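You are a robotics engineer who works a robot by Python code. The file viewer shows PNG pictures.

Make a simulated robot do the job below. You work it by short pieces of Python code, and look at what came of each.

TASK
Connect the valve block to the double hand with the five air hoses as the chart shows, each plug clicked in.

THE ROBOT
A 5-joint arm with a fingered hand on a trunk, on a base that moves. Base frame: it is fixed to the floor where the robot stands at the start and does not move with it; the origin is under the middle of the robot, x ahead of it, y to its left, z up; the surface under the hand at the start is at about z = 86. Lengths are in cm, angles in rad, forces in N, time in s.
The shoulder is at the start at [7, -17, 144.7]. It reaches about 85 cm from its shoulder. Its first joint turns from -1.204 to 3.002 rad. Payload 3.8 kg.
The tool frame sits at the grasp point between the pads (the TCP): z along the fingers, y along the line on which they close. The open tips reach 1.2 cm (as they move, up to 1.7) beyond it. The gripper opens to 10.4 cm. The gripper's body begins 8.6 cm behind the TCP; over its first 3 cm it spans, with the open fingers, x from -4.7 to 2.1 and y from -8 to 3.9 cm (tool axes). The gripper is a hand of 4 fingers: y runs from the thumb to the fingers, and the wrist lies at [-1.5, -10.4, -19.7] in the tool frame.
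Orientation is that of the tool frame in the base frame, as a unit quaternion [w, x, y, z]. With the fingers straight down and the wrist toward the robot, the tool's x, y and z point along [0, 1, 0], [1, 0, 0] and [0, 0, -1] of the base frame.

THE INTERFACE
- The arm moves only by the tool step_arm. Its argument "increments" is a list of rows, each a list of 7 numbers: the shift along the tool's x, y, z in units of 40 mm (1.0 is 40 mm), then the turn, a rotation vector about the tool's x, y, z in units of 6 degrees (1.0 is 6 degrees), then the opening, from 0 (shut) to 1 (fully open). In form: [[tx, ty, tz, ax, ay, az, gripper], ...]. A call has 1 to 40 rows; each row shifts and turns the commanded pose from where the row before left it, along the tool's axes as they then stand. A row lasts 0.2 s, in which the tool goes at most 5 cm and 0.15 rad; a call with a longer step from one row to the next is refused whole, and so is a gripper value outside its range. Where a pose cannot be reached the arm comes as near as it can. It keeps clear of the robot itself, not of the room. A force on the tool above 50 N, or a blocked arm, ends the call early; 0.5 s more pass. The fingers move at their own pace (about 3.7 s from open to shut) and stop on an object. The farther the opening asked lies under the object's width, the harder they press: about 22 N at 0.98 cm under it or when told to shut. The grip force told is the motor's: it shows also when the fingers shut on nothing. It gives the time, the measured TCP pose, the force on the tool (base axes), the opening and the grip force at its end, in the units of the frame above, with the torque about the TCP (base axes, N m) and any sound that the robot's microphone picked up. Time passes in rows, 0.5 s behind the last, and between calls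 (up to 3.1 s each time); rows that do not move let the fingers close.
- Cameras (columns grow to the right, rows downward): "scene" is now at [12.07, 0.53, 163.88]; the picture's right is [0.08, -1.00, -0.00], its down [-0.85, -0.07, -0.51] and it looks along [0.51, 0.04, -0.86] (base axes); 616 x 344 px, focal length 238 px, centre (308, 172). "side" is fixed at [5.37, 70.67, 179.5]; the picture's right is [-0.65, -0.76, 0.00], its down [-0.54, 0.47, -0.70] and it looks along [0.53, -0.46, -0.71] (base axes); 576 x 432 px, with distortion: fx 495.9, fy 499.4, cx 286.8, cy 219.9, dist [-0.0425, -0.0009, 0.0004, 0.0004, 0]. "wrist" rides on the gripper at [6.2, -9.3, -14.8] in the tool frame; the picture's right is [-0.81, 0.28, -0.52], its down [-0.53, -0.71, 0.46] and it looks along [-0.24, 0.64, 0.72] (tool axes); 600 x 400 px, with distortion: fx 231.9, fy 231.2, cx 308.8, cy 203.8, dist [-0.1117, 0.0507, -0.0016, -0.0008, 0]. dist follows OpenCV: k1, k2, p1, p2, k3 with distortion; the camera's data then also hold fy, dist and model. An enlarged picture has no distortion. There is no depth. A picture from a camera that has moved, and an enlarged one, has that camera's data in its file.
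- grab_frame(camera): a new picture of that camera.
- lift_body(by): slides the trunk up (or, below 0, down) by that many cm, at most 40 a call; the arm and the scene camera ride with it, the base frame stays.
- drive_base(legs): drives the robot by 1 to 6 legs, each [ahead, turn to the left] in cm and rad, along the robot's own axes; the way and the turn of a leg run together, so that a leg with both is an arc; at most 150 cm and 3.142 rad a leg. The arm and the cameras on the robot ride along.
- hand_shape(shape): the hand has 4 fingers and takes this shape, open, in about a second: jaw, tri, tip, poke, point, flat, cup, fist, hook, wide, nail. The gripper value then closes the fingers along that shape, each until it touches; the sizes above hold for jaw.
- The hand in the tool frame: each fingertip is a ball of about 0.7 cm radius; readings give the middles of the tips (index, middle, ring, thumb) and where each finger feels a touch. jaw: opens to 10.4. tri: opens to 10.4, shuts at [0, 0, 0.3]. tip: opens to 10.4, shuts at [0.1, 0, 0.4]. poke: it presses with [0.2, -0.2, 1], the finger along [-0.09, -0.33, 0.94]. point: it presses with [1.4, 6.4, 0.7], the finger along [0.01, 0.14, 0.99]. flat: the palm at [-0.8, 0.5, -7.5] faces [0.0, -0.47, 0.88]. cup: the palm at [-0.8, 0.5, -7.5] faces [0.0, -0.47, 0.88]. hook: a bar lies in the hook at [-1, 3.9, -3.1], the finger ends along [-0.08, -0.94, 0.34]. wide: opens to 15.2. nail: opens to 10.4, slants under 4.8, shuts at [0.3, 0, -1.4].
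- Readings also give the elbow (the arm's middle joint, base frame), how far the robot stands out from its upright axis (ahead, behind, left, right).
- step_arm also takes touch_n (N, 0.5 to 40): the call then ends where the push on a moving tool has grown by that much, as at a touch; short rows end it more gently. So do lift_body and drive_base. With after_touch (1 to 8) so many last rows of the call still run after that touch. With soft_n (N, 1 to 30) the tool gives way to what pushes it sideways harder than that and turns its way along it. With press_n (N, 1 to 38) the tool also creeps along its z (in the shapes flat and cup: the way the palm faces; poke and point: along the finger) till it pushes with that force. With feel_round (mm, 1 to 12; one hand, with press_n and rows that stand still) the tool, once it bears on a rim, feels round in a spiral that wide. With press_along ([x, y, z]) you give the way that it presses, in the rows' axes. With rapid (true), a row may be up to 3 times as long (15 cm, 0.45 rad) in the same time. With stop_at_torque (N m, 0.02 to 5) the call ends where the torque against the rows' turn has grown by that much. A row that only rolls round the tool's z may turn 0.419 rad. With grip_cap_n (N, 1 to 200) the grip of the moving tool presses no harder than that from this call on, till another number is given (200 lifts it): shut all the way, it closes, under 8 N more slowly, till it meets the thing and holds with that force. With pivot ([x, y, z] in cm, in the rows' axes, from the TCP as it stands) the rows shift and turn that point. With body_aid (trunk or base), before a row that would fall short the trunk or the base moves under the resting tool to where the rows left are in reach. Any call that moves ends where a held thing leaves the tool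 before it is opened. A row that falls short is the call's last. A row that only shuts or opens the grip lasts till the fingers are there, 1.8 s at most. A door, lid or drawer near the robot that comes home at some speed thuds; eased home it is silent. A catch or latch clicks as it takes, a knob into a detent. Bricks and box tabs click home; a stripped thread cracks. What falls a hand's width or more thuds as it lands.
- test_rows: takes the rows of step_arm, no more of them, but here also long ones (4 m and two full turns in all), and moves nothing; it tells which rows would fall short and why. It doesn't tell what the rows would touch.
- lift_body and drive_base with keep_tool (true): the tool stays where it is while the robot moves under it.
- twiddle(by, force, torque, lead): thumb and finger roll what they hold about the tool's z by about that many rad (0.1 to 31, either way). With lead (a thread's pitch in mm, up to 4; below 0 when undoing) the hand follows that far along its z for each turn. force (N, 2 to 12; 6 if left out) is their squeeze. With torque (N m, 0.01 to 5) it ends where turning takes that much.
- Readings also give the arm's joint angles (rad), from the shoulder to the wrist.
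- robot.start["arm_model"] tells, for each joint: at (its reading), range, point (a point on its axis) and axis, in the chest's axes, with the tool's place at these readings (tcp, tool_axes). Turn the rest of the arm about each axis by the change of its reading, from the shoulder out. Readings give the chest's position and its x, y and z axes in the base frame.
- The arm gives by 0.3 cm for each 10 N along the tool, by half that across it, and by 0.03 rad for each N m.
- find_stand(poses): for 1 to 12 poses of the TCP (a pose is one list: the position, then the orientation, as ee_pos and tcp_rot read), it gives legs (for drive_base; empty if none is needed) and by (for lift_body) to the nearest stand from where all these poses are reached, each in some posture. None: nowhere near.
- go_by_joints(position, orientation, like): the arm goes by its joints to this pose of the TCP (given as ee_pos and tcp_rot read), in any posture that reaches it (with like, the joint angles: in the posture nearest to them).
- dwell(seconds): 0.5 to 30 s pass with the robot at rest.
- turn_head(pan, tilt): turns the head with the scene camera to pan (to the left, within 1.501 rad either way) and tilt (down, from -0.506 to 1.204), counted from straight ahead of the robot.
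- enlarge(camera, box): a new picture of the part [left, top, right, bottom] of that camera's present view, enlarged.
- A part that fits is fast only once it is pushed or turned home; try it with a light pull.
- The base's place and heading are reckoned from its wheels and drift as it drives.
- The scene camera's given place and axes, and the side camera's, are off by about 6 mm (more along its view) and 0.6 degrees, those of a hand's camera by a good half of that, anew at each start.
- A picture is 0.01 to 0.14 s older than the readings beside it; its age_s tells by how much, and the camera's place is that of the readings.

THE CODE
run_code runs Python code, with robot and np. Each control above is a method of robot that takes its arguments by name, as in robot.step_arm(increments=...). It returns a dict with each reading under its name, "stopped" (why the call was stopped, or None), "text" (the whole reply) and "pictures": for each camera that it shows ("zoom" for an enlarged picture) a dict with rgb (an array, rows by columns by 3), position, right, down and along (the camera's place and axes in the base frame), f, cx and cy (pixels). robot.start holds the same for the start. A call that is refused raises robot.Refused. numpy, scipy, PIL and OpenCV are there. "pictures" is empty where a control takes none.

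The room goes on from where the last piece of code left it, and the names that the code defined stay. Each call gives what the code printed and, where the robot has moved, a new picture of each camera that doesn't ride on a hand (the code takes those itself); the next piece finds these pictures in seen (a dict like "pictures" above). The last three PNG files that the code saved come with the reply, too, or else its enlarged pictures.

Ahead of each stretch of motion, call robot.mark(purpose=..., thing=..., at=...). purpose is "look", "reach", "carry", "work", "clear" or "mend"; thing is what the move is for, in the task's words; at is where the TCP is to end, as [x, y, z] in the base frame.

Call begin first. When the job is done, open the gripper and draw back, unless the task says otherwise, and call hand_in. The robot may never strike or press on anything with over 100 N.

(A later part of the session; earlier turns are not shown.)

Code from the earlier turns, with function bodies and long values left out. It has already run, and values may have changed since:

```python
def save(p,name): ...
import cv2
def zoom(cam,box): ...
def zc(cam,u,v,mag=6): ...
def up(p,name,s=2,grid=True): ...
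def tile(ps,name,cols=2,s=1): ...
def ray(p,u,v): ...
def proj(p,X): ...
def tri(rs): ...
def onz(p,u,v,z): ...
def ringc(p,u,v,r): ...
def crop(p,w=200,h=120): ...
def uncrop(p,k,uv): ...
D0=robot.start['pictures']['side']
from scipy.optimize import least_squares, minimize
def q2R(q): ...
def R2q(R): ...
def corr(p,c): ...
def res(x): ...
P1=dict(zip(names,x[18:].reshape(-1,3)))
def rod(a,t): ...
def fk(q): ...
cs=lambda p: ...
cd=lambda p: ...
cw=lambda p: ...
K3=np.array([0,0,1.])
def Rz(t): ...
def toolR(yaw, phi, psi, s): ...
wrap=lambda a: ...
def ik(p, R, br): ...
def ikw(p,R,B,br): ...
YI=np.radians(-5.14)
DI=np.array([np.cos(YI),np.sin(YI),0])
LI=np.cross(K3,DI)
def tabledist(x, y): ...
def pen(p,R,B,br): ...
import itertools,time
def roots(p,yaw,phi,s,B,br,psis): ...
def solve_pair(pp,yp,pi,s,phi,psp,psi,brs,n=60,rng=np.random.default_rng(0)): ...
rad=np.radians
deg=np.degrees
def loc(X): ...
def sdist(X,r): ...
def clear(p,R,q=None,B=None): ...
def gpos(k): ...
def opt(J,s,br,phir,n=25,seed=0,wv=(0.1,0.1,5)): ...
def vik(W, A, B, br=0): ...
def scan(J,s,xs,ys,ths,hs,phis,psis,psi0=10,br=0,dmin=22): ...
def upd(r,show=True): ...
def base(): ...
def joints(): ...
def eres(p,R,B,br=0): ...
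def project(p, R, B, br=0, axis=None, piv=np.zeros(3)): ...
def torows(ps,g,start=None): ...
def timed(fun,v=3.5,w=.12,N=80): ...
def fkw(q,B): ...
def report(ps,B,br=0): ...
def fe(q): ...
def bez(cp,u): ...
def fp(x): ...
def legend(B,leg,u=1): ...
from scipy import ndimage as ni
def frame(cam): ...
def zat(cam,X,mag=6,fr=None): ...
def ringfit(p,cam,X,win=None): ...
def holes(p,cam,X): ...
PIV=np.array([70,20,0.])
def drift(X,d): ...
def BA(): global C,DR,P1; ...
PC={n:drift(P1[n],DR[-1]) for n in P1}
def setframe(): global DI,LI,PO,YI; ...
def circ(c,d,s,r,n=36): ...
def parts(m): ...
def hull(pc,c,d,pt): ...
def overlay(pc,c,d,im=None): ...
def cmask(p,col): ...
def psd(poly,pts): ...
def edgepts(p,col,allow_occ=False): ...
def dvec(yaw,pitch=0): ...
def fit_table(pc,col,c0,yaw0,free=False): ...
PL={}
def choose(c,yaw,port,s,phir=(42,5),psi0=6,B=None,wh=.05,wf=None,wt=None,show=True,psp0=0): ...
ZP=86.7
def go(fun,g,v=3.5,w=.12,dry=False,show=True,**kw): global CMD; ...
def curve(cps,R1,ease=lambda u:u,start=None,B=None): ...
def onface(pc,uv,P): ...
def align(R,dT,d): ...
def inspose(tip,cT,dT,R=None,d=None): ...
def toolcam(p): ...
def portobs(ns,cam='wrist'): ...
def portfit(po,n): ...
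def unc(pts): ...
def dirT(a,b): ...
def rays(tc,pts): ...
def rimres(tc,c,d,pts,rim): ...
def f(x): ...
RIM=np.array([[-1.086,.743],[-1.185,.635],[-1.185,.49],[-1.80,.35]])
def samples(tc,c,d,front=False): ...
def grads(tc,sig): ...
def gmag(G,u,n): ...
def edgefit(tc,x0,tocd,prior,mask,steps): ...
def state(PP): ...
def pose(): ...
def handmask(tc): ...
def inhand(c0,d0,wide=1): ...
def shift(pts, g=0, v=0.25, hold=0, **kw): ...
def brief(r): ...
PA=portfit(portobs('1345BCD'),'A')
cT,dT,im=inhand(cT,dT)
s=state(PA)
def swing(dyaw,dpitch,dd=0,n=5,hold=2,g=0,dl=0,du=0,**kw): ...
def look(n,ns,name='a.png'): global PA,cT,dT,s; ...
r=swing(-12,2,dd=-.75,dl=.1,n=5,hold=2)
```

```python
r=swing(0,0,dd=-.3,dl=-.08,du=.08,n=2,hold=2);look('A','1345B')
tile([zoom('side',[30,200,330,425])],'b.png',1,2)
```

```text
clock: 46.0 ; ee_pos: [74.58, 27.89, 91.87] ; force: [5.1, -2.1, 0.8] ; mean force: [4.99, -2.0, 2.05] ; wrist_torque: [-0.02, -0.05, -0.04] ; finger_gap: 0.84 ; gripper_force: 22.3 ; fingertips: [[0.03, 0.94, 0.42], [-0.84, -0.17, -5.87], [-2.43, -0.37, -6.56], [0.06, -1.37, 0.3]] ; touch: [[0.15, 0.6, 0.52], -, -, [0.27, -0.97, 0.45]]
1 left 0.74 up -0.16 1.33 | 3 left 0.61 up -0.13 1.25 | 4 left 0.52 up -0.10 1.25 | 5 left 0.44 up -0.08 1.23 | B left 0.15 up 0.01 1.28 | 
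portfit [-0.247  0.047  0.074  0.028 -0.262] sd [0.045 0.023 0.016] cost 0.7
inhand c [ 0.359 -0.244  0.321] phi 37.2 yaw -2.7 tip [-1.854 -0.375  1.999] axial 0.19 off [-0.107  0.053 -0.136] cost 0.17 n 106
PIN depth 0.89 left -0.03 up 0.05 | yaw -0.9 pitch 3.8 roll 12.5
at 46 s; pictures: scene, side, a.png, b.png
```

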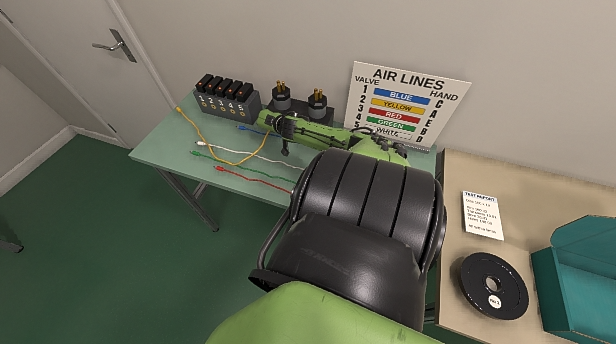

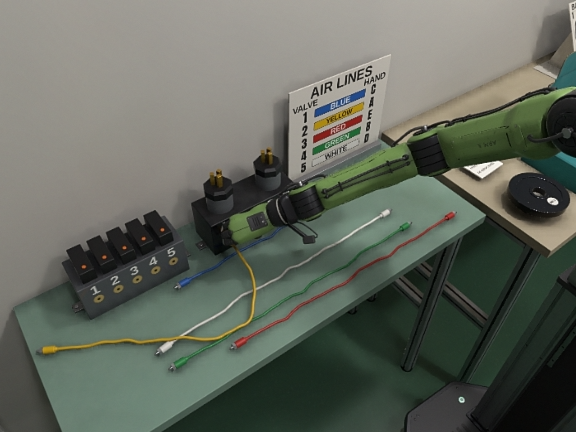

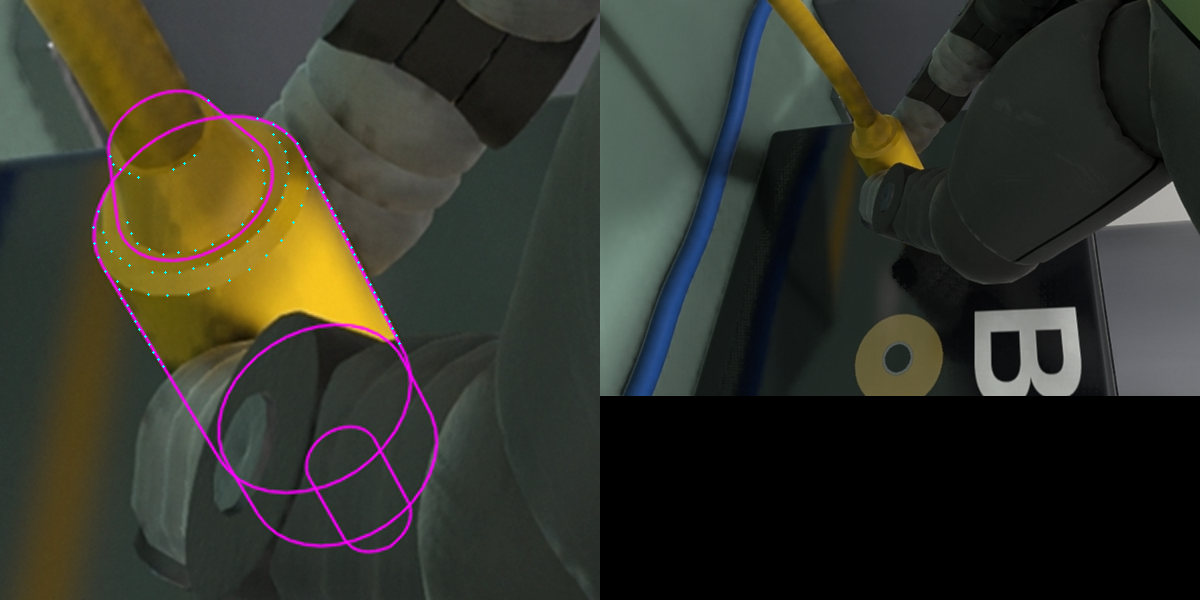

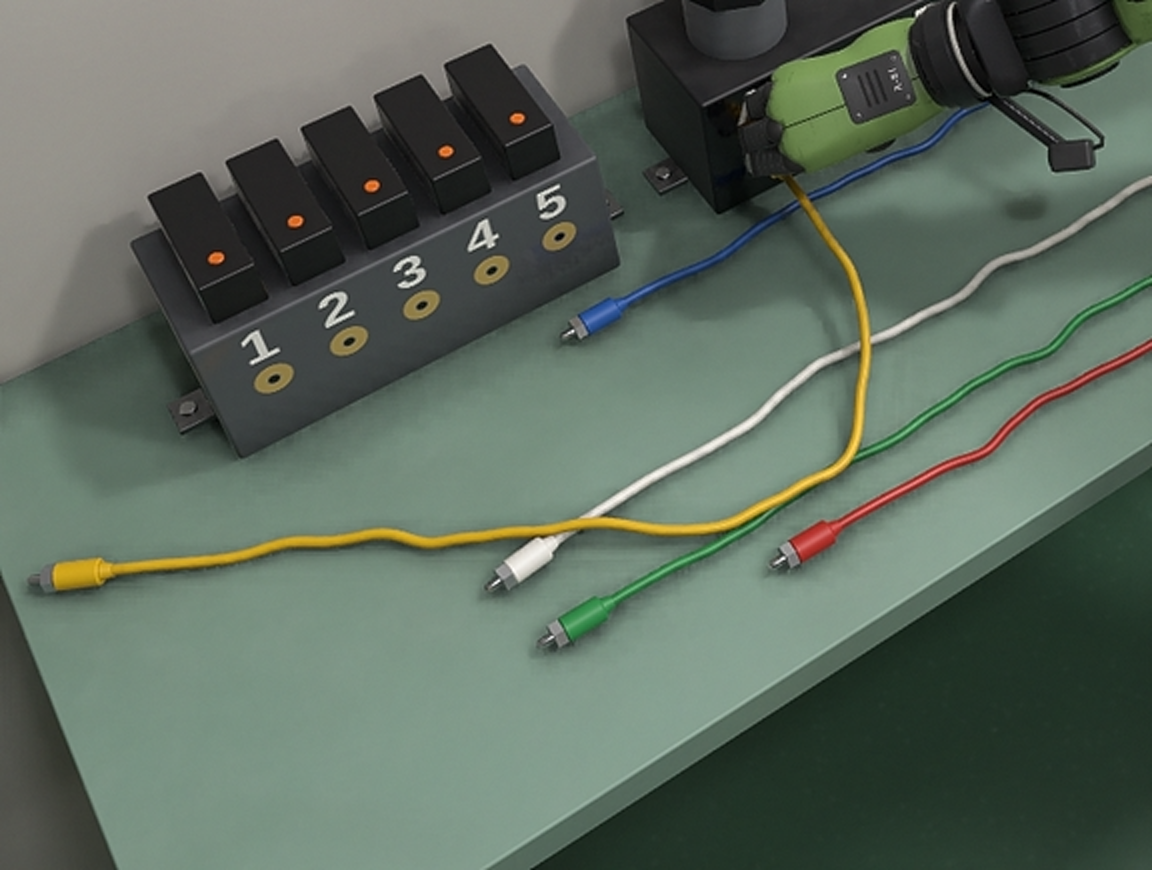

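```python
def sidecam(p):
    q=cd(p);Q=Rz(rad(DR[-1][2]));q['position']=drift(q['position'],DR[-1])
    for k in ('right','down','along'):q[k]=Q@q[k]
    return q
def samples_t(tc,c,d):
    o=tc['position'];v=o-c;a=v-(v@d)*d;a/=np.linalg.norm(a);b=np.cross(d,a);S=[]
    for sg in (1,-1):
        for s_ in np.linspace(-.95,1.05,20):
            n=sg*b+a*RIM[0,1]/(v@a);n/=np.linalg.norm(n);S.append(('side',c+s_*d+RIM[0,1]*n,d))
    rear=(v+1.2*d)@d<0
    for k,span,m in ([(0,125,24),(1,100,20),(2,100,14),(3,95,14),(4,80,22)] if rear else [(0,85,24),(3,80,10),(4,85,24)]):
        for t in rad(np.linspace(-span,span,m)):
            S.append((k,c+RIM[k,0]*d+RIM[k,1]*(np.cos(t)*a+np.sin(t)*b),-np.sin(t)*a+np.cos(t)*b))
    X=np.array([s[1] for s in S]);T=np.array([s[2] for s in S]);u=proj(tc,X);t=proj(tc,X+.01*T)-u;t/=np.linalg.norm(t,axis=1)[:,None]
    return [s[0] for s in S],u,np.c_[t[:,1],-t[:,0]]
samples=samples_t;RIM=np.r_[RIM[:4],[[1.15,.71]]]
_cm=cmask
def cmask(p,col):
    fg,bg=_cm(p,col)
    if col=='w':
        im=cv2.GaussianBlur(np.asarray(p['rgb']).astype('float32'),(0,0),.8);g=np.median(im[bg],0) if bg.sum()>100 else np.array([110,130,115.])
        fg=(im[...,0]>.965*im[...,1])&(im[...,0]<1.15*im[...,1])&(im[...,2]>.8*im[...,1])&(im[...,0]>1.15*g[0])
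    return fg,bg
def ontable(pc,col,c0,yaw0,wy=8,rad_=2.5):
    fg,bg=cmask(pc,col);dt=ni.distance_transform_edt(ni.binary_closing(fg,iterations=2))
    sc=pc['f']/((c0-pc['position'])@pc['along']);u=proj(pc,c0);yy,xx=np.mgrid[:fg.shape[0],:fg.shape[1]];dt[(xx-u[0])**2+(yy-u[1])**2>(rad_*sc)**2]=0
    y,x=np.nonzero(dt>.85*dt.max());c=onz(pc,x.mean(),y.mean(),ZP) if rad_>0 else c0
    tocd=lambda x:(np.r_[x[:2],ZP],dvec(x[2]))
    x,E,cost=edgefit(pc,np.r_[c[:2],yaw0],tocd,lambda x:np.zeros(1),np.zeros(fg.shape,bool),[.25,.25,rad(wy)])
    c,d=tocd(x);im=overlay(pc,c,d);u=proj(pc,c);w=int(min(195,4.5*sc))
    im=cv2.resize(cv2.getRectSubPix(im,(2*w,2*w),(float(u[0]),float(u[1]))),(500,500),interpolation=cv2.INTER_CUBIC)
    print(col,c,'yaw %.1f cost %.2f n %d'%(deg(x[2]),cost,len(E)));return c,x[2],im
def sideplug(k,uv,yaw):
    pc=sidecam(zc('side',*uv));c,y,im=ontable(pc,k[0],onz(sidecam(D0),*uv,ZP),rad(yaw));PL[k]=(c,y);return im
tile([sideplug('yL',(50,350),62),sideplug('wL',(165,345),92),sideplug('gL',(181,362),85),sideplug('rL',(241,342),84),sideplug('bL',(185,282),86),sideplug('rR',(448,217),-97)],'a.png',3,1)
for k,n in [('yL','2'),('bL','1'),('wL','5'),('gL','4'),('rL','3')]:
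    print(k)
    for df in (35,55):
        x=choose(*PL[k],PC[n],1,(30,10),0,B=legend(base(),[df,0]),wf=.01)
```

```text
y [78.803 72.677 86.7  ] yaw 56.7 cost 1.25 n 123
w [63.157 53.71  86.7  ] yaw 91.6 cost 3.55 n 93
g [58.093 53.448 86.7  ] yaw 85.2 cost 5.46 n 87
r [53.593 41.263 86.7  ] yaw 82.9 cost 4.21 n 93
b [74.746 41.385 86.7  ] yaw 86.2 cost 4.05 n 90
r [ 46.343 -23.593  86.7  ] yaw -97.0 cost 1.43 n 122
yL
cost 5.4 phi,psp,psi [ 16.64    1.282 -21.383] dh,df,dt [ 9.619 26.149  0.   ]
(array([-0.078,  0.677,  0.972, -0.947,  2.138]), np.float64(-0.0006131982782837248), np.float64(0.8635836822066087))
(array([ 0.187,  0.683,  0.485, -1.615,  2.66 ]), np.float64(0.00027687162180769034), np.float64(0.34218725811688255))
cost 178.0 phi,psp,psi [47.699 16.747  7.669] dh,df,dt [-0.37  -7.374  0.   ]
(array([-0.059,  0.746,  1.166, -0.754,  2.586]), np.float64(-0.010327181011401832), np.float64(0.41635510234148176))
(array([-0.076,  0.764,  1.338, -1.803, -3.008]), np.float64(0.004592627776600888), np.float64(-0.005618901753058569))
bL
cost 2.9 phi,psp,psi [24.366  0.387 20.956] dh,df,dt [ 0.659 -2.429  0.   ]
(array([-0.703,  1.065,  1.417, -0.55 ,  2.423]), np.float64(-0.00041268163899821754), np.float64(0.4490881803462705))
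(array([ 0.741,  0.634,  0.432, -1.384,  2.819]), np.float64(0.00047537239318119415), np.float64(0.18273109521031117))
cost 55.5 phi,psp,psi [24.759  5.232 20.481] dh,df,dt [  8.939 -16.178   0.   ]
(array([-0.563,  0.839,  1.055, -0.23 ,  2.211]), np.float64(0.002911969558310431), np.float64(0.5893838862852081))
(array([ 0.674,  0.615,  0.191, -1.093,  2.859]), np.float64(0.01083865010289504), np.float64(0.1426058514487898))
wL
cost 0.9 phi,psp,psi [27.294  0.636 13.059] dh,df,dt [ -2.595 -16.274   0.   ]
(array([ 0.082,  0.604,  1.379, -0.962,  1.664]), np.float64(-0.00030941801824696416), np.float64(1.0055669969409986))
(array([ 0.576,  0.686,  0.745, -1.66 ,  2.82 ]), np.float64(-1.3933454602214956e-05), np.float64(0.18156718079445033))
cost 21.2 phi,psp,psi [24.589  1.039 76.792] dh,df,dt [  0.704 -26.073   0.   ]
(array([-0.243,  0.704,  1.566, -0.928,  1.859]), np.float64(-0.0004815633598540707), np.float64(0.9094077359430619))
(array([-0.757,  1.127,  1.395, -0.168, -1.81 ]), np.float64(0.00028289408534917896), np.float64(0.3950482656114209))
gL
cost 11.5 phi,psp,psi [31.219  3.805 27.098] dh,df,dt [-13.065 -20.638   0.   ]
(array([ 0.19 ,  0.584,  1.674, -1.363,  1.744]), np.float64(-0.001739364973569196), np.float64(0.6442986317808628))
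(array([ 0.747,  0.695,  0.875, -1.722,  2.881]), np.float64(6.895457931858848e-05), np.float64(0.12077725020853203))
cost 11.5 phi,psp,psi [31.264  3.757 27.6  ] dh,df,dt [-13.475 -40.929   0.   ]
(array([ 0.202,  0.582,  1.672, -1.371,  1.737]), np.float64(-0.0017253752999821141), np.float64(0.6361682703222027))
(array([ 0.755,  0.695,  0.876, -1.723,  2.882]), np.float64(6.577539688003918e-05), np.float64(0.12045571928029197))
rL
cost 2.4 phi,psp,psi [20.592  0.373 22.37 ] dh,df,dt [-10.247 -15.838   0.   ]
(array([-0.317,  0.758,  2.14 , -1.598,  1.998]), np.float64(-0.00012918373645069028), np.float64(0.37351302973937317))
(array([ 0.911,  0.684,  0.542, -1.63 ,  2.691]), np.float64(-4.700788914788369e-05), np.float64(0.3113902547191101))
cost 2.5 phi,psp,psi [20.566  0.375 22.348] dh,df,dt [-10.234 -35.826   0.   ]
(array([-0.317,  0.758,  2.14 , -1.598,  1.998]), np.float64(-0.00013007431158292086), np.float64(0.3736879754456397))
(array([ 0.911,  0.684,  0.541, -1.63 ,  2.69 ]), np.float64(-4.687804489818209e-05), np.float64(0.31185121891212164))
at 46 s; pictures: a.png
```

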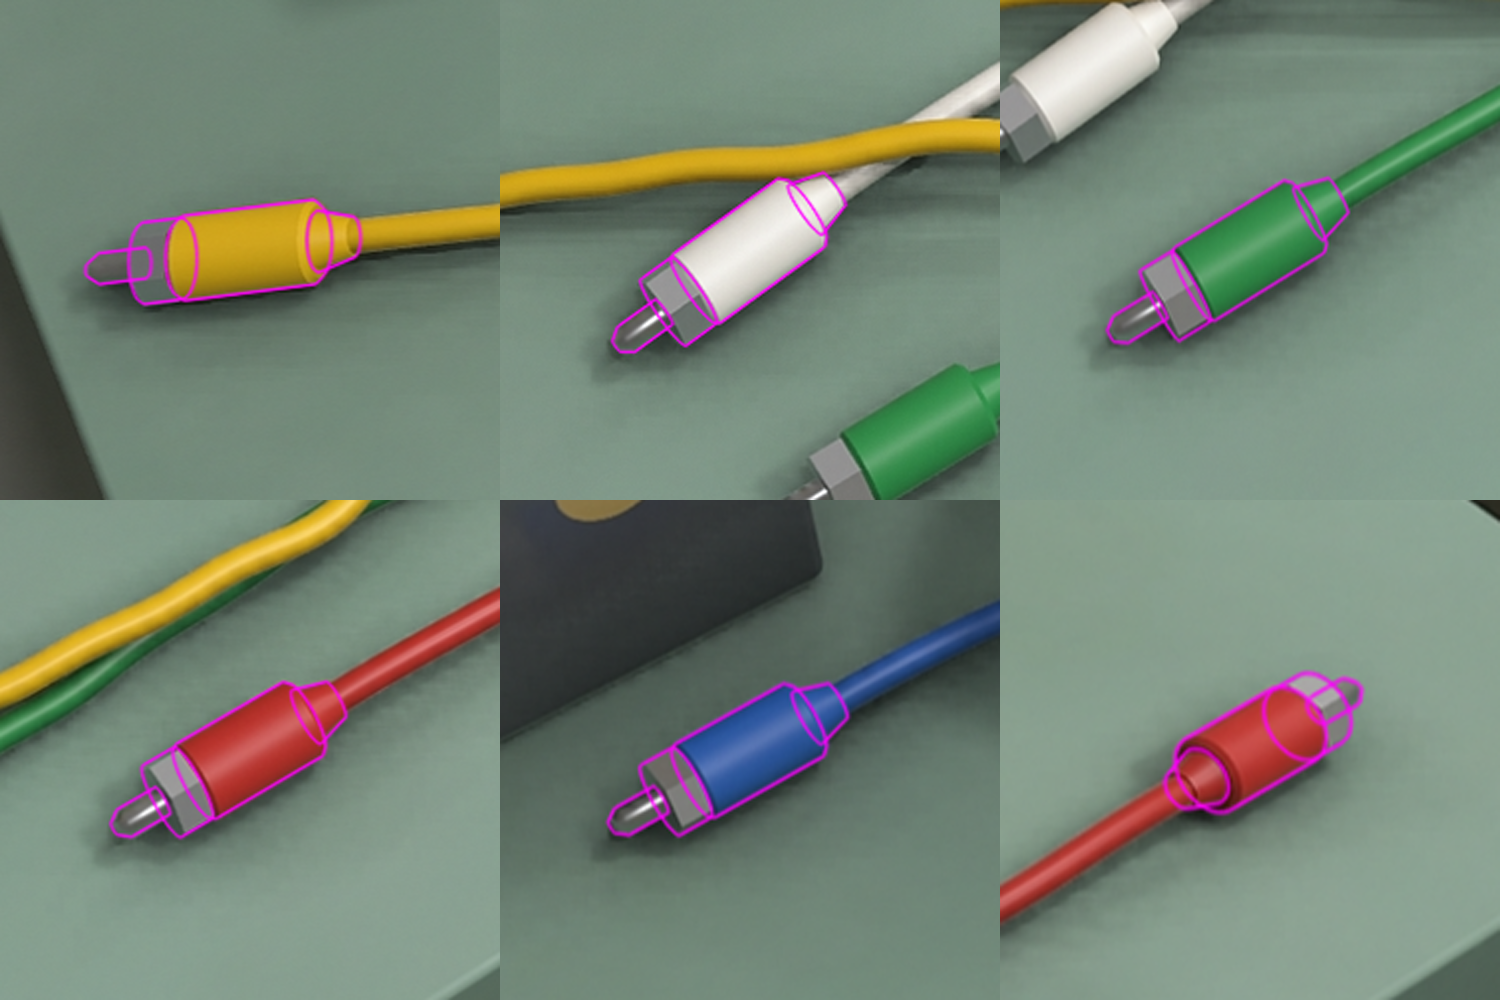

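```python
def opt2(J,s,phir,seeds,wv=(0.08,0.12,6),psi0=5):
    out=[];n=7
    def f(x,show=False):
        r=[]
        for i,(pp,yp,pi) in enumerate(J):
            phi,psp,psi,ps2,dh,df,dt=x[4+n*i:4+n+n*i];B=x[:4]+[df*np.cos(x[2]),df*np.sin(x[2]),dt,dh];qs=[]
            for p,R in [(pp,toolR(yp,phi,psp,s)),(pi-1.2*DI,toolR(YI,phi,psi,s)),(pi,toolR(YI-s*rad(11),phi,ps2,s))]:
                o=pen(p,R,B,0)
                if o is None: r+=[60,10,10];qs.append(np.zeros(5));continue
                r+=[o[1]*100,max(0,.17-o[2])*30+max(0,.6-o[0][2])*20+(o[0][4]<-1)*10,max(0,.25-abs(o[0][1]-np.pi/2))*20];qs.append(o[0])
            r+=[(phi-rad(phir[0]))/rad(phir[1]),psp/rad(1.2),(psi-rad(psi0))/rad(14),(ps2-rad(psi0))/rad(14),dh*wv[0],df*wv[1],dt*wv[2],max(0,25-tabledist(*B[:2])),max(0,B[3]-147),max(0,34-np.hypot(B[0]-56,B[1]-74.5))]
            if show: print('   ',np.round(deg([phi,psp,psi,ps2]),0),np.round([dh,df,dt],2),np.round(qs[0],2),np.round(qs[2],2))
        return np.array(r)
    for B0 in seeds:
        so=least_squares(f,np.r_[B0,np.tile([rad(phir[0]),0,.1,.1,0,0,0],len(J))],x_scale=[10,10,.3,10]+[.2,.1,.2,.2,10,10,.3]*len(J),max_nfev=25)
        out.append((so.cost,so.x))
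    out.sort(key=lambda a:a[0])
    for c,x in out[:4]: print(round(c,1),x[:4]);f(x,True)
    return out
LJ=[(PL[k][0]+[0,0,.3],PL[k][1],PC[n]-2*DI) for k,n in [('yL','2'),('bL','1'),('rL','3'),('gL','4'),('wL','5')]]
t=time.time();oL=opt2(LJ,1,(35,5),[[23,80,.5,142],[20,65,.6,138],[17,55,.8,136],[14,42,1.05,134],[16,32,1.3,134],[22,95,.3,138],[22,75,.3,138]]);print(time.time()-t)
```

```text
1.0 [ 22.546  84.774   0.474 139.847]
    [35.  0.  5.  7.] [-5.53 -0.99 -0.01] [-0.29  0.6   1.85 -0.83  1.65] [-0.19  0.76  1.86 -1.75  2.7 ]
    [35. -0.  6.  7.] [-6.33  1.52  0.05] [-0.73  1.14  0.76  0.86  1.96] [-0.27  0.77  1.98 -1.85  2.79]
    [34.  0. 11. 11.] [5.76 1.09 0.02] [-0.74  0.75  0.6   1.    1.58] [-0.34  0.73  1.54 -1.29  2.83]
    [34.  0.  9. 10.] [ 5.07 -1.45 -0.04] [-0.81  0.81  1.31  0.39  1.57] [-0.24  0.73  1.44 -1.25  2.72]
    [36. -0.  1.  0.] [ 1.02 -0.17 -0.02] [-0.84  0.97  1.32  0.46  1.68] [-0.37  0.87  1.53 -1.35  2.79]
2.8 [  2.524  68.889   0.744 137.349]
    [35. -0.  6.  9.] [-0.39  2.51  0.05] [ 0.11  0.62  1.22 -0.71  1.72] [ 0.18  0.74  1.21 -1.57  2.7 ]
    [35. -0.  4.  8.] [-8.39  3.47  0.05] [-0.67  1.25  0.74  0.66  2.24] [ 0.26  0.77  1.42 -1.85  2.64]
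    [33.  0. 18. 23.] [ 9.71 -1.41 -0.04] [-0.6   0.79  0.95  0.4   1.75] [ 0.44  0.6   0.6  -0.98  2.62]
    [34.  0.  8. 13.] [ 2.16 -1.58 -0.04] [-0.65  0.95  1.48 -0.05  1.89] [ 0.3   0.72  0.97 -1.33  2.59]
    [36. -0. -2.  2.] [-1.75 -0.02 -0.01] [-0.68  1.11  1.38  0.15  2.02] [ 0.13  0.84  1.12 -1.46  2.61]
3.1 [  0.403  66.853   0.811 137.627]
    [35. -0.  5.  9.] [0.45 2.01 0.06] [ 0.17  0.64  1.05 -0.63  1.74] [ 0.24  0.75  1.03 -1.49  2.71]
    [34. -0.  4.  9.] [-10.65   0.79   0.06] [-0.67  1.28  0.7   0.64  2.32] [ 0.39  0.79  1.26 -1.81  2.61]
    [34.  0. 18. 22.] [ 9.43  3.2  -0.12] [-0.6   0.79  0.92  0.46  1.74] [ 0.36  0.61  0.71 -1.02  2.65]
    [34.  0.  8. 13.] [ 2.15 -1.41 -0.05] [-0.62  0.94  1.44 -0.06  1.91] [ 0.35  0.73  0.85 -1.27  2.6 ]
    [36. -0. -3.  2.] [-1.45 -0.51 -0.  ] [-0.66  1.09  1.31  0.16  2.05] [ 0.18  0.85  0.98 -1.41  2.62]
124.6 [  2.002  36.608   1.178 135.787]
    [ 33.   0. -10.  -5.] [-0.72  4.95  0.24] [ 0.11  0.82  1.   -0.92  2.19] [ 0.38  0.85  0.67 -1.77  2.83]
    [26.  0. 17. 21.] [0.33 0.96 0.02] [-0.74  1.19  1.26 -0.21  2.41] [ 0.71  0.64  0.6  -1.5   2.82]
    [27.  0. 26. 30.] [-8.52 -1.61 -0.26] [-0.71  1.16  2.24 -1.05  2.21] [ 0.68  0.52  1.11 -1.77  2.72]
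    [32.  0. 11. 15.] [-3.53 -3.43 -0.04] [-0.43  0.86  1.89 -0.91  2.01] [ 0.49  0.72  0.99 -1.74  2.83]
    [50.  1. 41. 46.] [12.07 -1.16 -0.03] [-0.12  0.56  0.82  0.23  1.79] [ 0.05  0.66  0.92 -0.94 -2.69]
14.725682735443115
at 46 s; pictures: none, as the robot has not moved
```

```python
B2=np.array([22.3,84.5,0.468,134.3]);c,yaw=PL['yL']
ph,Rh=project(c+[0,0,6]-2*dvec(yaw),toolR(yaw,rad(35),0,1),B2);qh=ikw(ph,Rh,B2,0)[0];pe,Re=fkw(qh,base());print(qh,pe)
robot.mark(purpose='clear',thing='yellow air hose, plug in port A',at=pe.round(1).tolist())
r=upd(robot.step_arm(increments=[[0,0,0,0,0,0,.27]]),False);brief(r)
p,R=pose()
r=go(curve([p-3*DI+[0,0,7],p-12*DI+[0,0,9],pe],Re,ease=lambda u:max(0,(u-.15)/.85)),.3)
tile([zat('side',PC['A']),zat('scene',PC['A'])],'a.png',2,1.3)
Bq=base()
for leg in [[87,0],[9.5,-.951]]:
    for u in np.linspace(0,1,6): p,R=fkw(qh,legend(Bq,leg,u));print(p,[a.min().round(1) for a in clear(p,R,qh,legend(Bq,leg,u))])
    Bq=legend(Bq,leg)
print(Bq)
```

```text
[-0.432  0.823  2.062 -0.922  1.9  ] [47.051 28.463 97.117]
clock: 48.5 ; ee_pos: [74.53, 27.92, 91.89] ; force: [0.0, 0.2, -0.7] ; mean force: [0.78, -0.08, 0.06] ; wrist_torque: [-0.02, 0.02, -0.03] ; finger_gap: 2.91 ; gripper_force: 0.1 ; fingertips: [[0.06, 2.09, 0.45], [-0.9, -0.38, -4.91], [-2.44, -0.69, -5.6], [-0.04, -2.21, 0.28]]
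rows 17 qmin [-0.442  0.824  1.181 -0.92   0.225] qmax [-0.094  1.113  2.059 -0.244  1.902] dq 0.16 hand clr 2.04 arm clr 9.1 e 0.0
clock: 52.5
ee_pos: [46.72, 28.72, 97.07]
tcp_rot: [-0.248, 0.539, 0.784, 0.181]
force: [-0.7, -0.2, 0.5]
wrist_torque: [0.0, 0.02, -0.03]
finger_gap: 3.03
gripper_force: 0.0
fingertips: [[-0.06, 2.24, 0.39], [-0.89, -0.35, -4.83], [-2.51, -0.74, -5.47], [-0.07, -2.32, 0.31]]
joint angles: [-0.419, 0.805, 0.0, 2.065, 0.0, -0.932, 1.883]
joints allow a turn about the tool's z of: [0.0, 0.0]
robot x, y, heading: [3.84, -8.93, 1.419]
chest position: [3.83, -8.9, 138.72]
err [-0.329  0.297 -0.025] [0.073 0.13  0.008] None
[46.961 28.413 97.127] [np.float64(11.1), np.float64(20.2)]
[49.571 45.616 97.127] [np.float64(11.0), np.float64(20.1)]
[52.181 62.819 97.127] [np.float64(10.9), np.float64(20.1)]
[54.791 80.022 97.127] [np.float64(10.9), np.float64(20.0)]
[57.401 97.225 97.127] [np.float64(18.4), np.float64(20.1)]
[ 60.011 114.429  97.127] [np.float64(27.2), np.float64(23.0)]
[ 60.011 114.429  97.127] [np.float64(27.2), np.float64(23.0)]
[ 66.749 107.442  97.127] [np.float64(24.3), np.float64(22.0)]
[72.044 99.307 97.127] [np.float64(20.4), np.float64(21.4)]
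[75.706 90.318 97.127] [np.float64(14.7), np.float64(20.1)]
[77.603 80.798 97.127] [np.float64(11.0), np.float64(19.2)]
[77.665 71.092 97.127] [np.float64(4.4), np.float64(17.5)]
[ 22.239  84.527   0.469 138.72 ]
at 52 s; pictures: scene, side, a.png
```

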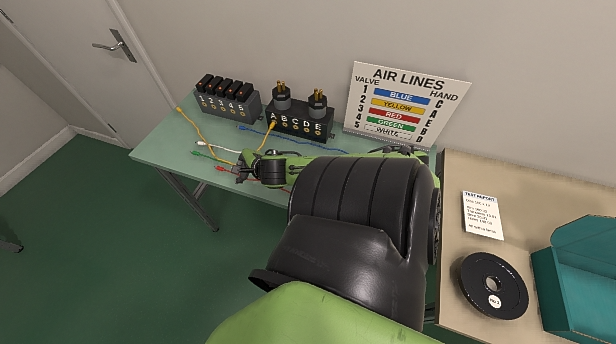

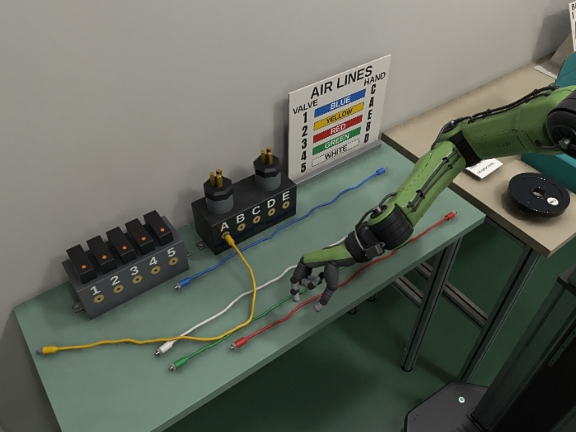

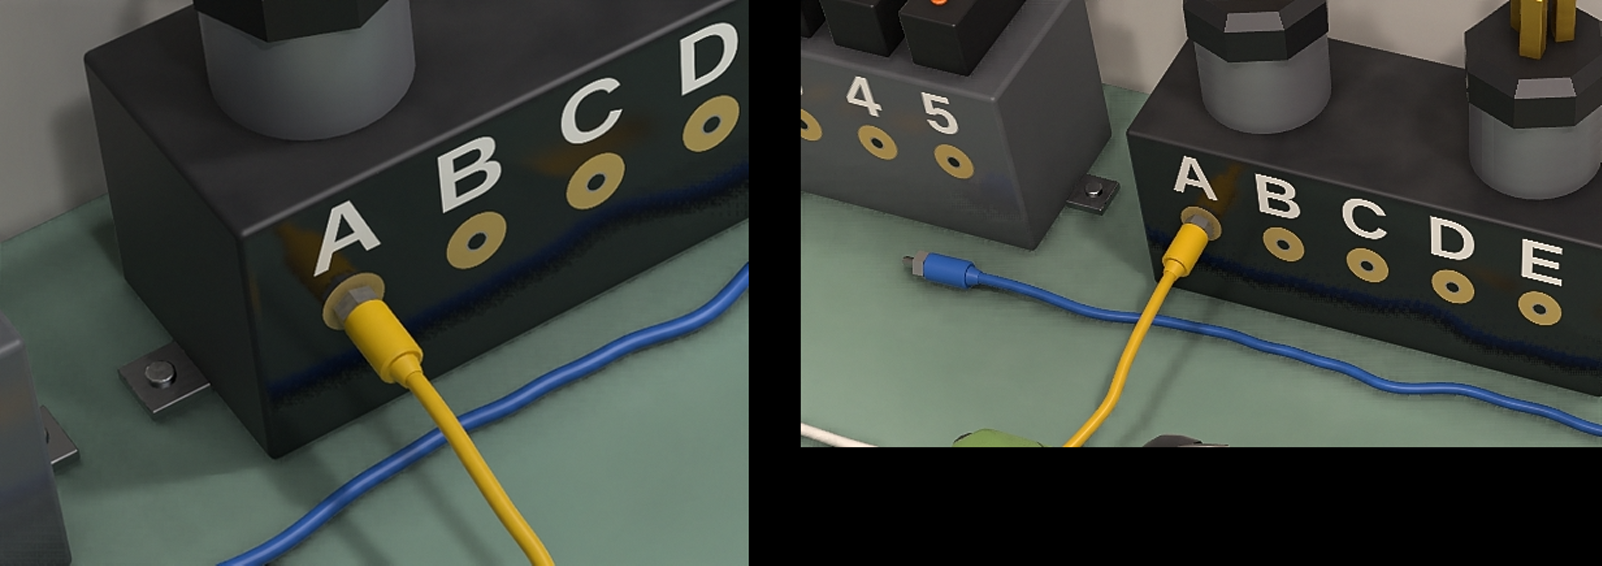

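```python
for ph_ in (20,28,35): print(ph_,clear(c+[0,0,.3],toolR(yaw,rad(ph_),0,1)).round(1))
robot.mark(purpose='reach',thing='yellow air hose, left plug',at=[78.7,72.5,87.1])
r=upd(robot.drive_base(legs=[[87,0],[9.6,-.935]]))
fw=frame('wrist');tile([fw],'a.png',1,1.5)
```

```text
20 [ 1.2  3.6  5.6  4.   2.5  2.7  3.5  3.4  1.   3.8  6.4  8.   9.8 15.3 13.4]
28 [ 1.2  3.5  4.6  3.6  2.2  2.1  2.9  3.2  0.9  3.6  6.   7.3  9.  15.2 12.1]
35 [ 1.1  3.3  3.9  3.2  1.9  1.6  2.3  3.2  0.9  3.3  5.5  6.3  7.9 14.9 10.7]
clock: 59.9
ee_pos: [77.2, 72.74, 97.1]
tcp_rot: [-0.141, 0.831, 0.464, 0.271]
force: [-0.1, 0.2, -0.6]
wrist_torque: [0.02, -0.01, -0.02]
finger_gap: 3.03
gripper_force: 0.2
fingertips: [[-0.06, 2.24, 0.39], [-0.89, -0.35, -4.83], [-2.51, -0.74, -5.47], [-0.07, -2.32, 0.31]]
joint angles: [-0.417, 0.801, 0.0, 2.066, 0.0, -0.941, 1.881]
robot x, y, heading: [21.42, 84.11, 0.5]
chest position: [21.39, 83.9, 138.59]
at 60 s; pictures: scene, side, a.png
```

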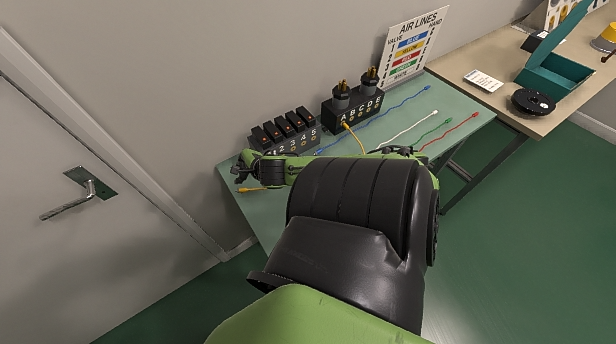

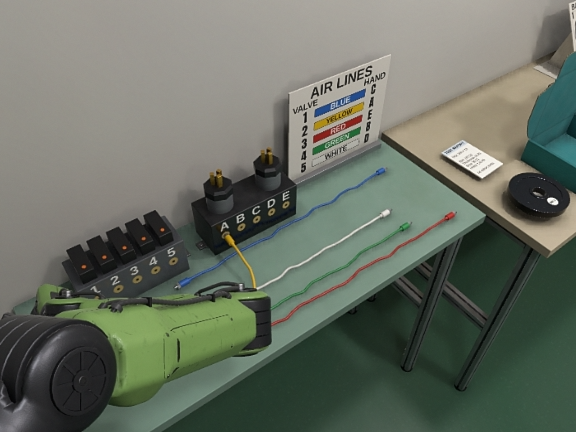

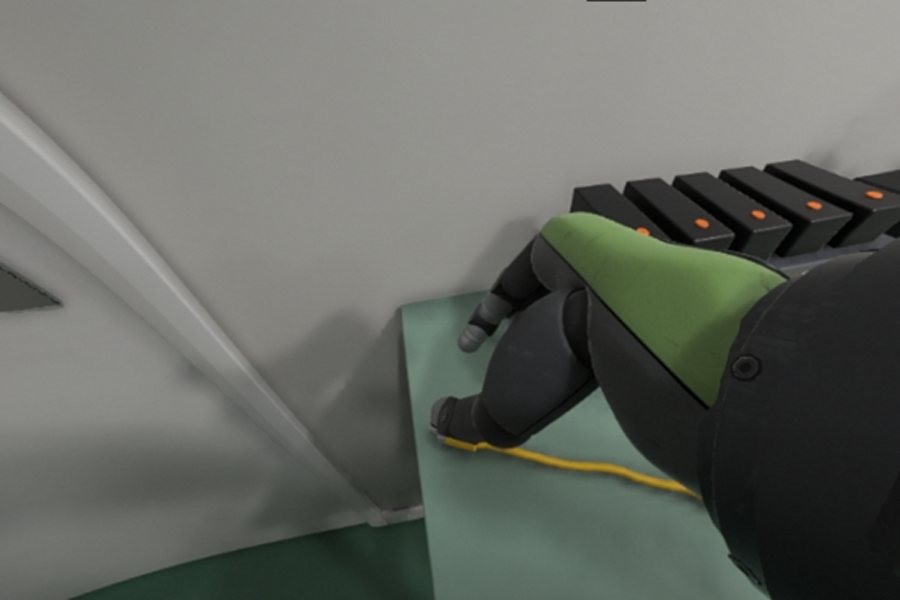

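```python
def relocate(ns,guess=None):
    global DR,PC
    fr=frame('scene');ob=[];d0=DR[-1] if guess is None else np.array(guess)
    for n in ns:
        X=drift(P1[n],d0);p=zat('scene',X,fr=fr);h=holes(p,'scene',X)
        if h and np.linalg.norm(onface(cs(p),h[0][0],X)-X)<2.2: ob.append((n,cs(p),h[0][0]))
    so=least_squares(lambda d:np.concatenate([proj(pc,drift(P1[n],d))-uv for n,pc,uv in ob]),d0);print([o[0] for o in ob],so.x,abs(so.fun).max())
    old=DR[-1];DR=np.r_[DR,[so.x]];PC={n:drift(P1[n],so.x) for n in P1};setframe()
    for k in PL:
        X=Rz(-rad(old[2]))@(PL[k][0]-PIV-[old[0],old[1],0])+PIV;PL[k]=(drift(X,so.x),PL[k][1]+rad(so.x[2]-old[2]))
fs=frame('scene');zz=zc('scene',335,130,4);im=zz['rgb'].copy()
for n in '12345ABCDE': cv2.circle(im,tuple(proj(cs(zz),PC[n]).round().astype(int).tolist()),2,(255,0,255),-1)
tile([im],'a.png',1,2)
```

```text
at 60 s; pictures: a.png
```

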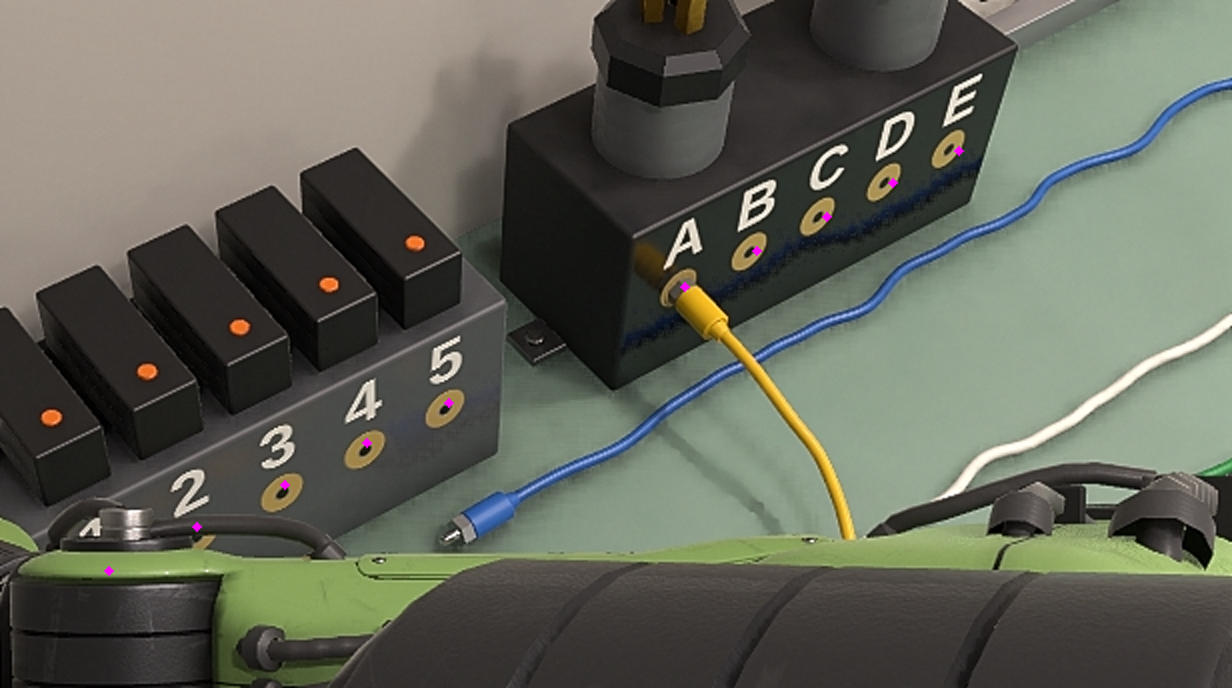

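```python
relocate('345BCDE');print(PC['2'],deg(YI),PL['yL'][0],deg(PL['yL'][1]))
c,yaw,im=ontable(cs(zat('scene',PL['yL'][0])),'y',*PL['yL']);PL['yL']=(c,yaw);tile([im],'a.png',1)
def choose(c,yaw,port,s,phir=(42,5),psi0=5,B=None,wh=.05,wf=None,wt=None,show=True,psp0=0):
    B0=base() if B is None else B
    def Bx(x): return legend(B0+[0,0,0,x[3]],[x[4] if wf else 0,x[5] if wt else 0])
    def f(x,sh=False):
        B=Bx(x);r=[]
        for i,(p,R) in enumerate([(c+[0,0,.3],toolR(yaw,x[0],x[1],s)),(port-3*DI,toolR(YI,x[0],x[2],s)),(port-1.5*DI,toolR(YI-s*rad(11),x[0],x[6],s)),(c+[0,0,4],toolR(yaw,x[0],x[1],s)),(port-5*DI+[0,0,1],toolR(YI,x[0],x[2],s))]):
            o=pen(p,R,B,0)
            if o is None: r+=[100,30];continue
            r+=[o[1]*300*(i<3),max(0,(.13 if i<3 else .06)-o[2])*50+max(0,.45-o[0][2])*20]
            if sh and i<3: print('   ',o[0],round(o[1],4))
        return np.array(r+[(x[0]-rad(phir[0]))/rad(phir[1]),(x[1]-rad(psp0))/rad(1),(x[2]-rad(psi0))/rad(16),(x[6]-rad(psi0))/rad(16),x[3]*wh,x[4]*(wf or 1),x[5]*(wt or 1),max(0,B[3]-148.3)*10])
    so=min((least_squares(f,[rad(phir[0]),0,.1,h,0,0,.1],x_scale=[.1,.1,.1,5,5,.1,.1]) for h in (0,-7,6)),key=lambda s:s.cost);x=so.x
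    if show: print('cost %.1f'%so.cost,'phi,psp,psi,psi2',deg(x[[0,1,2,6]]),'dh,df,dt',x[3:6]);f(x,True)
    return x
xg=choose(c,yaw,PC['2'],1,(35,4))
for k,n in [('bL','1'),('rL','3'),('gL','4'),('wL','5')]: print(k);choose(PL[k][0]-2*DI*(k=='bL'),PL[k][1],PC[n],1,(35,4))
```

```text
['3', '4', '5', 'B', 'C', 'D', 'E'] [ 0.282 -0.658  0.284] 0.4588125139772785
[78.954 55.117 91.413] -4.769050893497024 [77.993 73.066 86.7  ] 57.783304327935305
y [78.085 73.044 86.7  ] yaw 57.3 cost 4.86 n 119
cost 0.1 phi,psp,psi,psi2 [34.857  0.091  0.924  3.252] dh,df,dt [-6.687  0.     0.   ]
    [-0.354  0.689  1.947 -0.887  1.771] -0.0
    [-0.368  0.891  2.018 -1.724  2.679] 0.0
    [-0.207  0.809  1.917 -1.845  2.693] 0.0
bL
cost 0.4 phi,psp,psi,psi2 [36.028 -0.565  9.93  12.541] dh,df,dt [-5.024  0.     0.   ]
    [-0.734  1.152  0.861  0.8    1.953] 0.0003
    [-0.308  0.78   2.019 -1.668  2.686] -0.0
    [-0.175  0.715  1.931 -1.777  2.748] -0.0
rL
cost 0.3 phi,psp,psi,psi2 [34.505  0.017 12.031 12.368] dh,df,dt [6.918 0.    0.   ]
    [-0.748  0.763  0.667  0.944  1.591] -0.0
    [-0.41   0.763  1.576 -1.138  2.746] -0.0
    [-0.275  0.709  1.501 -1.281  2.794] -0.0
gL
cost 0.2 phi,psp,psi,psi2 [34.542  0.029 10.444 10.031] dh,df,dt [8.584 0.    0.   ]
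    [-0.785  0.735  1.166  0.493  1.535] -0.0
    [-0.434  0.791  1.444 -1.007  2.761] -0.0
    [-0.292  0.737  1.371 -1.165  2.792] -0.0
wL
cost 0.1 phi,psp,psi,psi2 [34.737 -0.017  1.032 -0.293] dh,df,dt [3.485 0.    0.   ]
    [-0.833  0.929  1.282  0.469  1.651] 0.0
    [-0.561  0.945  1.556 -1.145  2.84 ] -0.0
    [-0.37   0.86   1.467 -1.324  2.789] 0.0
at 60 s; pictures: a.png
```

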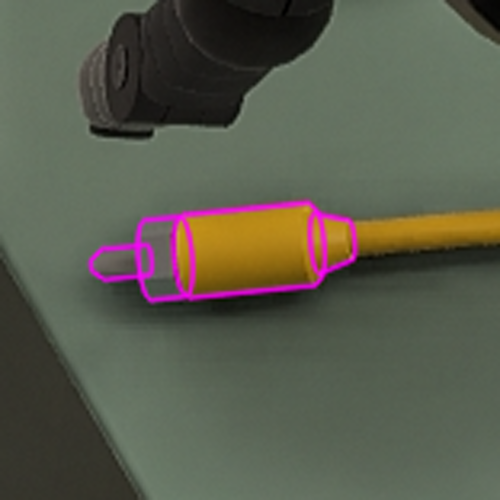

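```python
PIN=np.array([0.05,-0.15,0.33])
r=upd(robot.lift_body(by=-6.6),False);brief(r)
phi=xg[0]
def gpose(c,yaw,phi,s): return project(c,toolR(yaw,phi,0,s),base(),axis=dvec(yaw),piv=PIN)
pg,Rg=gpose(c-[0,0,.25],yaw,phi,1);print(pg,deg(np.arcsin(Rg[2,1])))
r=go(curve([pg+[0,0,3],pg+[0,0,1.5],pg],Rg),.3,v=.45,touch_n=2.2,show=False);brief(r)
def prelook(col,c,yaw,name='a.png'):
    pz=zc('wrist',305,250);tc=toolcam(pz);p,R=pose()
    m=np.zeros(pz['rgb'].shape[:2],'uint8');cv2.fillPoly(m,[np.array([[190,400],[198,305],[250,276],[310,282],[392,266],[420,130],[500,0],[600,0],[600,400]],'int32')],1)
    tocd=lambda x:(R.T@(x[:3]-p),R.T@dvec(x[3]))
    x,E,cost=edgefit(tc,np.r_[c[:2],p[2]-.42,yaw],tocd,lambda x:np.array([(x[2]-p[2]+.42)/.1]*4),m>0,[.25,.25,.1,.05])
    a,d=tocd(x);e=PIN-a;print('plug',x[:3],'yaw %.1f'%deg(x[3]),'tool',a,'dyaw %.1f'%deg(np.arcsin(d[1])),'axial %.2f lat %.2f up %.2f cost %.2f'%(e@d,e[1],(R@e)[2],cost))
    tile([overlay(tc,a,d),frame('wrist')],name,2,1.3);return x[:3],x[3]
c2,y2=prelook('y',c,yaw)
```

```text
clock: 61.3 ; ee_pos: [77.19, 72.7, 90.61] ; force: [-0.3, -0.2, 0.4] ; wrist_torque: [0.01, -0.01, 0.01] ; finger_gap: 3.03 ; gripper_force: 0.0 ; fingertips: [[-0.06, 2.24, 0.39], [-0.89, -0.35, -4.83], [-2.51, -0.74, -5.47], [-0.07, -2.32, 0.31]]
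[78.087 72.769 86.692] -0.18912306205222174
rows 12 qmin [-0.416  0.687  1.929 -0.935  1.77 ] qmax [-0.355  0.8    2.06  -0.869  1.879] dq 0.02 hand clr 0.57 arm clr 10.0 e 0.0
err [-0.028  0.072  0.507] [-0.21  -0.233  0.087] stopped in row 12: the force on the tool changed by as much as was asked; the commanded pose now lies on the row's line, as far along as the tool got
clock: 64.2 ; ee_pos: [78.14, 72.91, 87.2] ; force: [0.3, 0.8, 0.3] ; wrist_torque: [0.01, 0.02, 0.0] ; finger_gap: 3.08 ; gripper_force: 0.0 ; fingertips: [[-0.03, 2.26, 0.39], [-0.89, -0.35, -4.83], [-2.51, -0.74, -5.47], [-0.07, -2.32, 0.31]] ; stopped in row 12: the force on the tool changed by as much as was asked; the commanded pose now lies on the row's line, as far along as the tool got
plug [77.814 72.943 87.166] yaw 57.9 tool [-0.057 -0.262 -0.   ] dyaw -0.6 axial 0.28 lat 0.11 up -0.21 cost 1.76
at 64 s; pictures: scene, side, a.png
```

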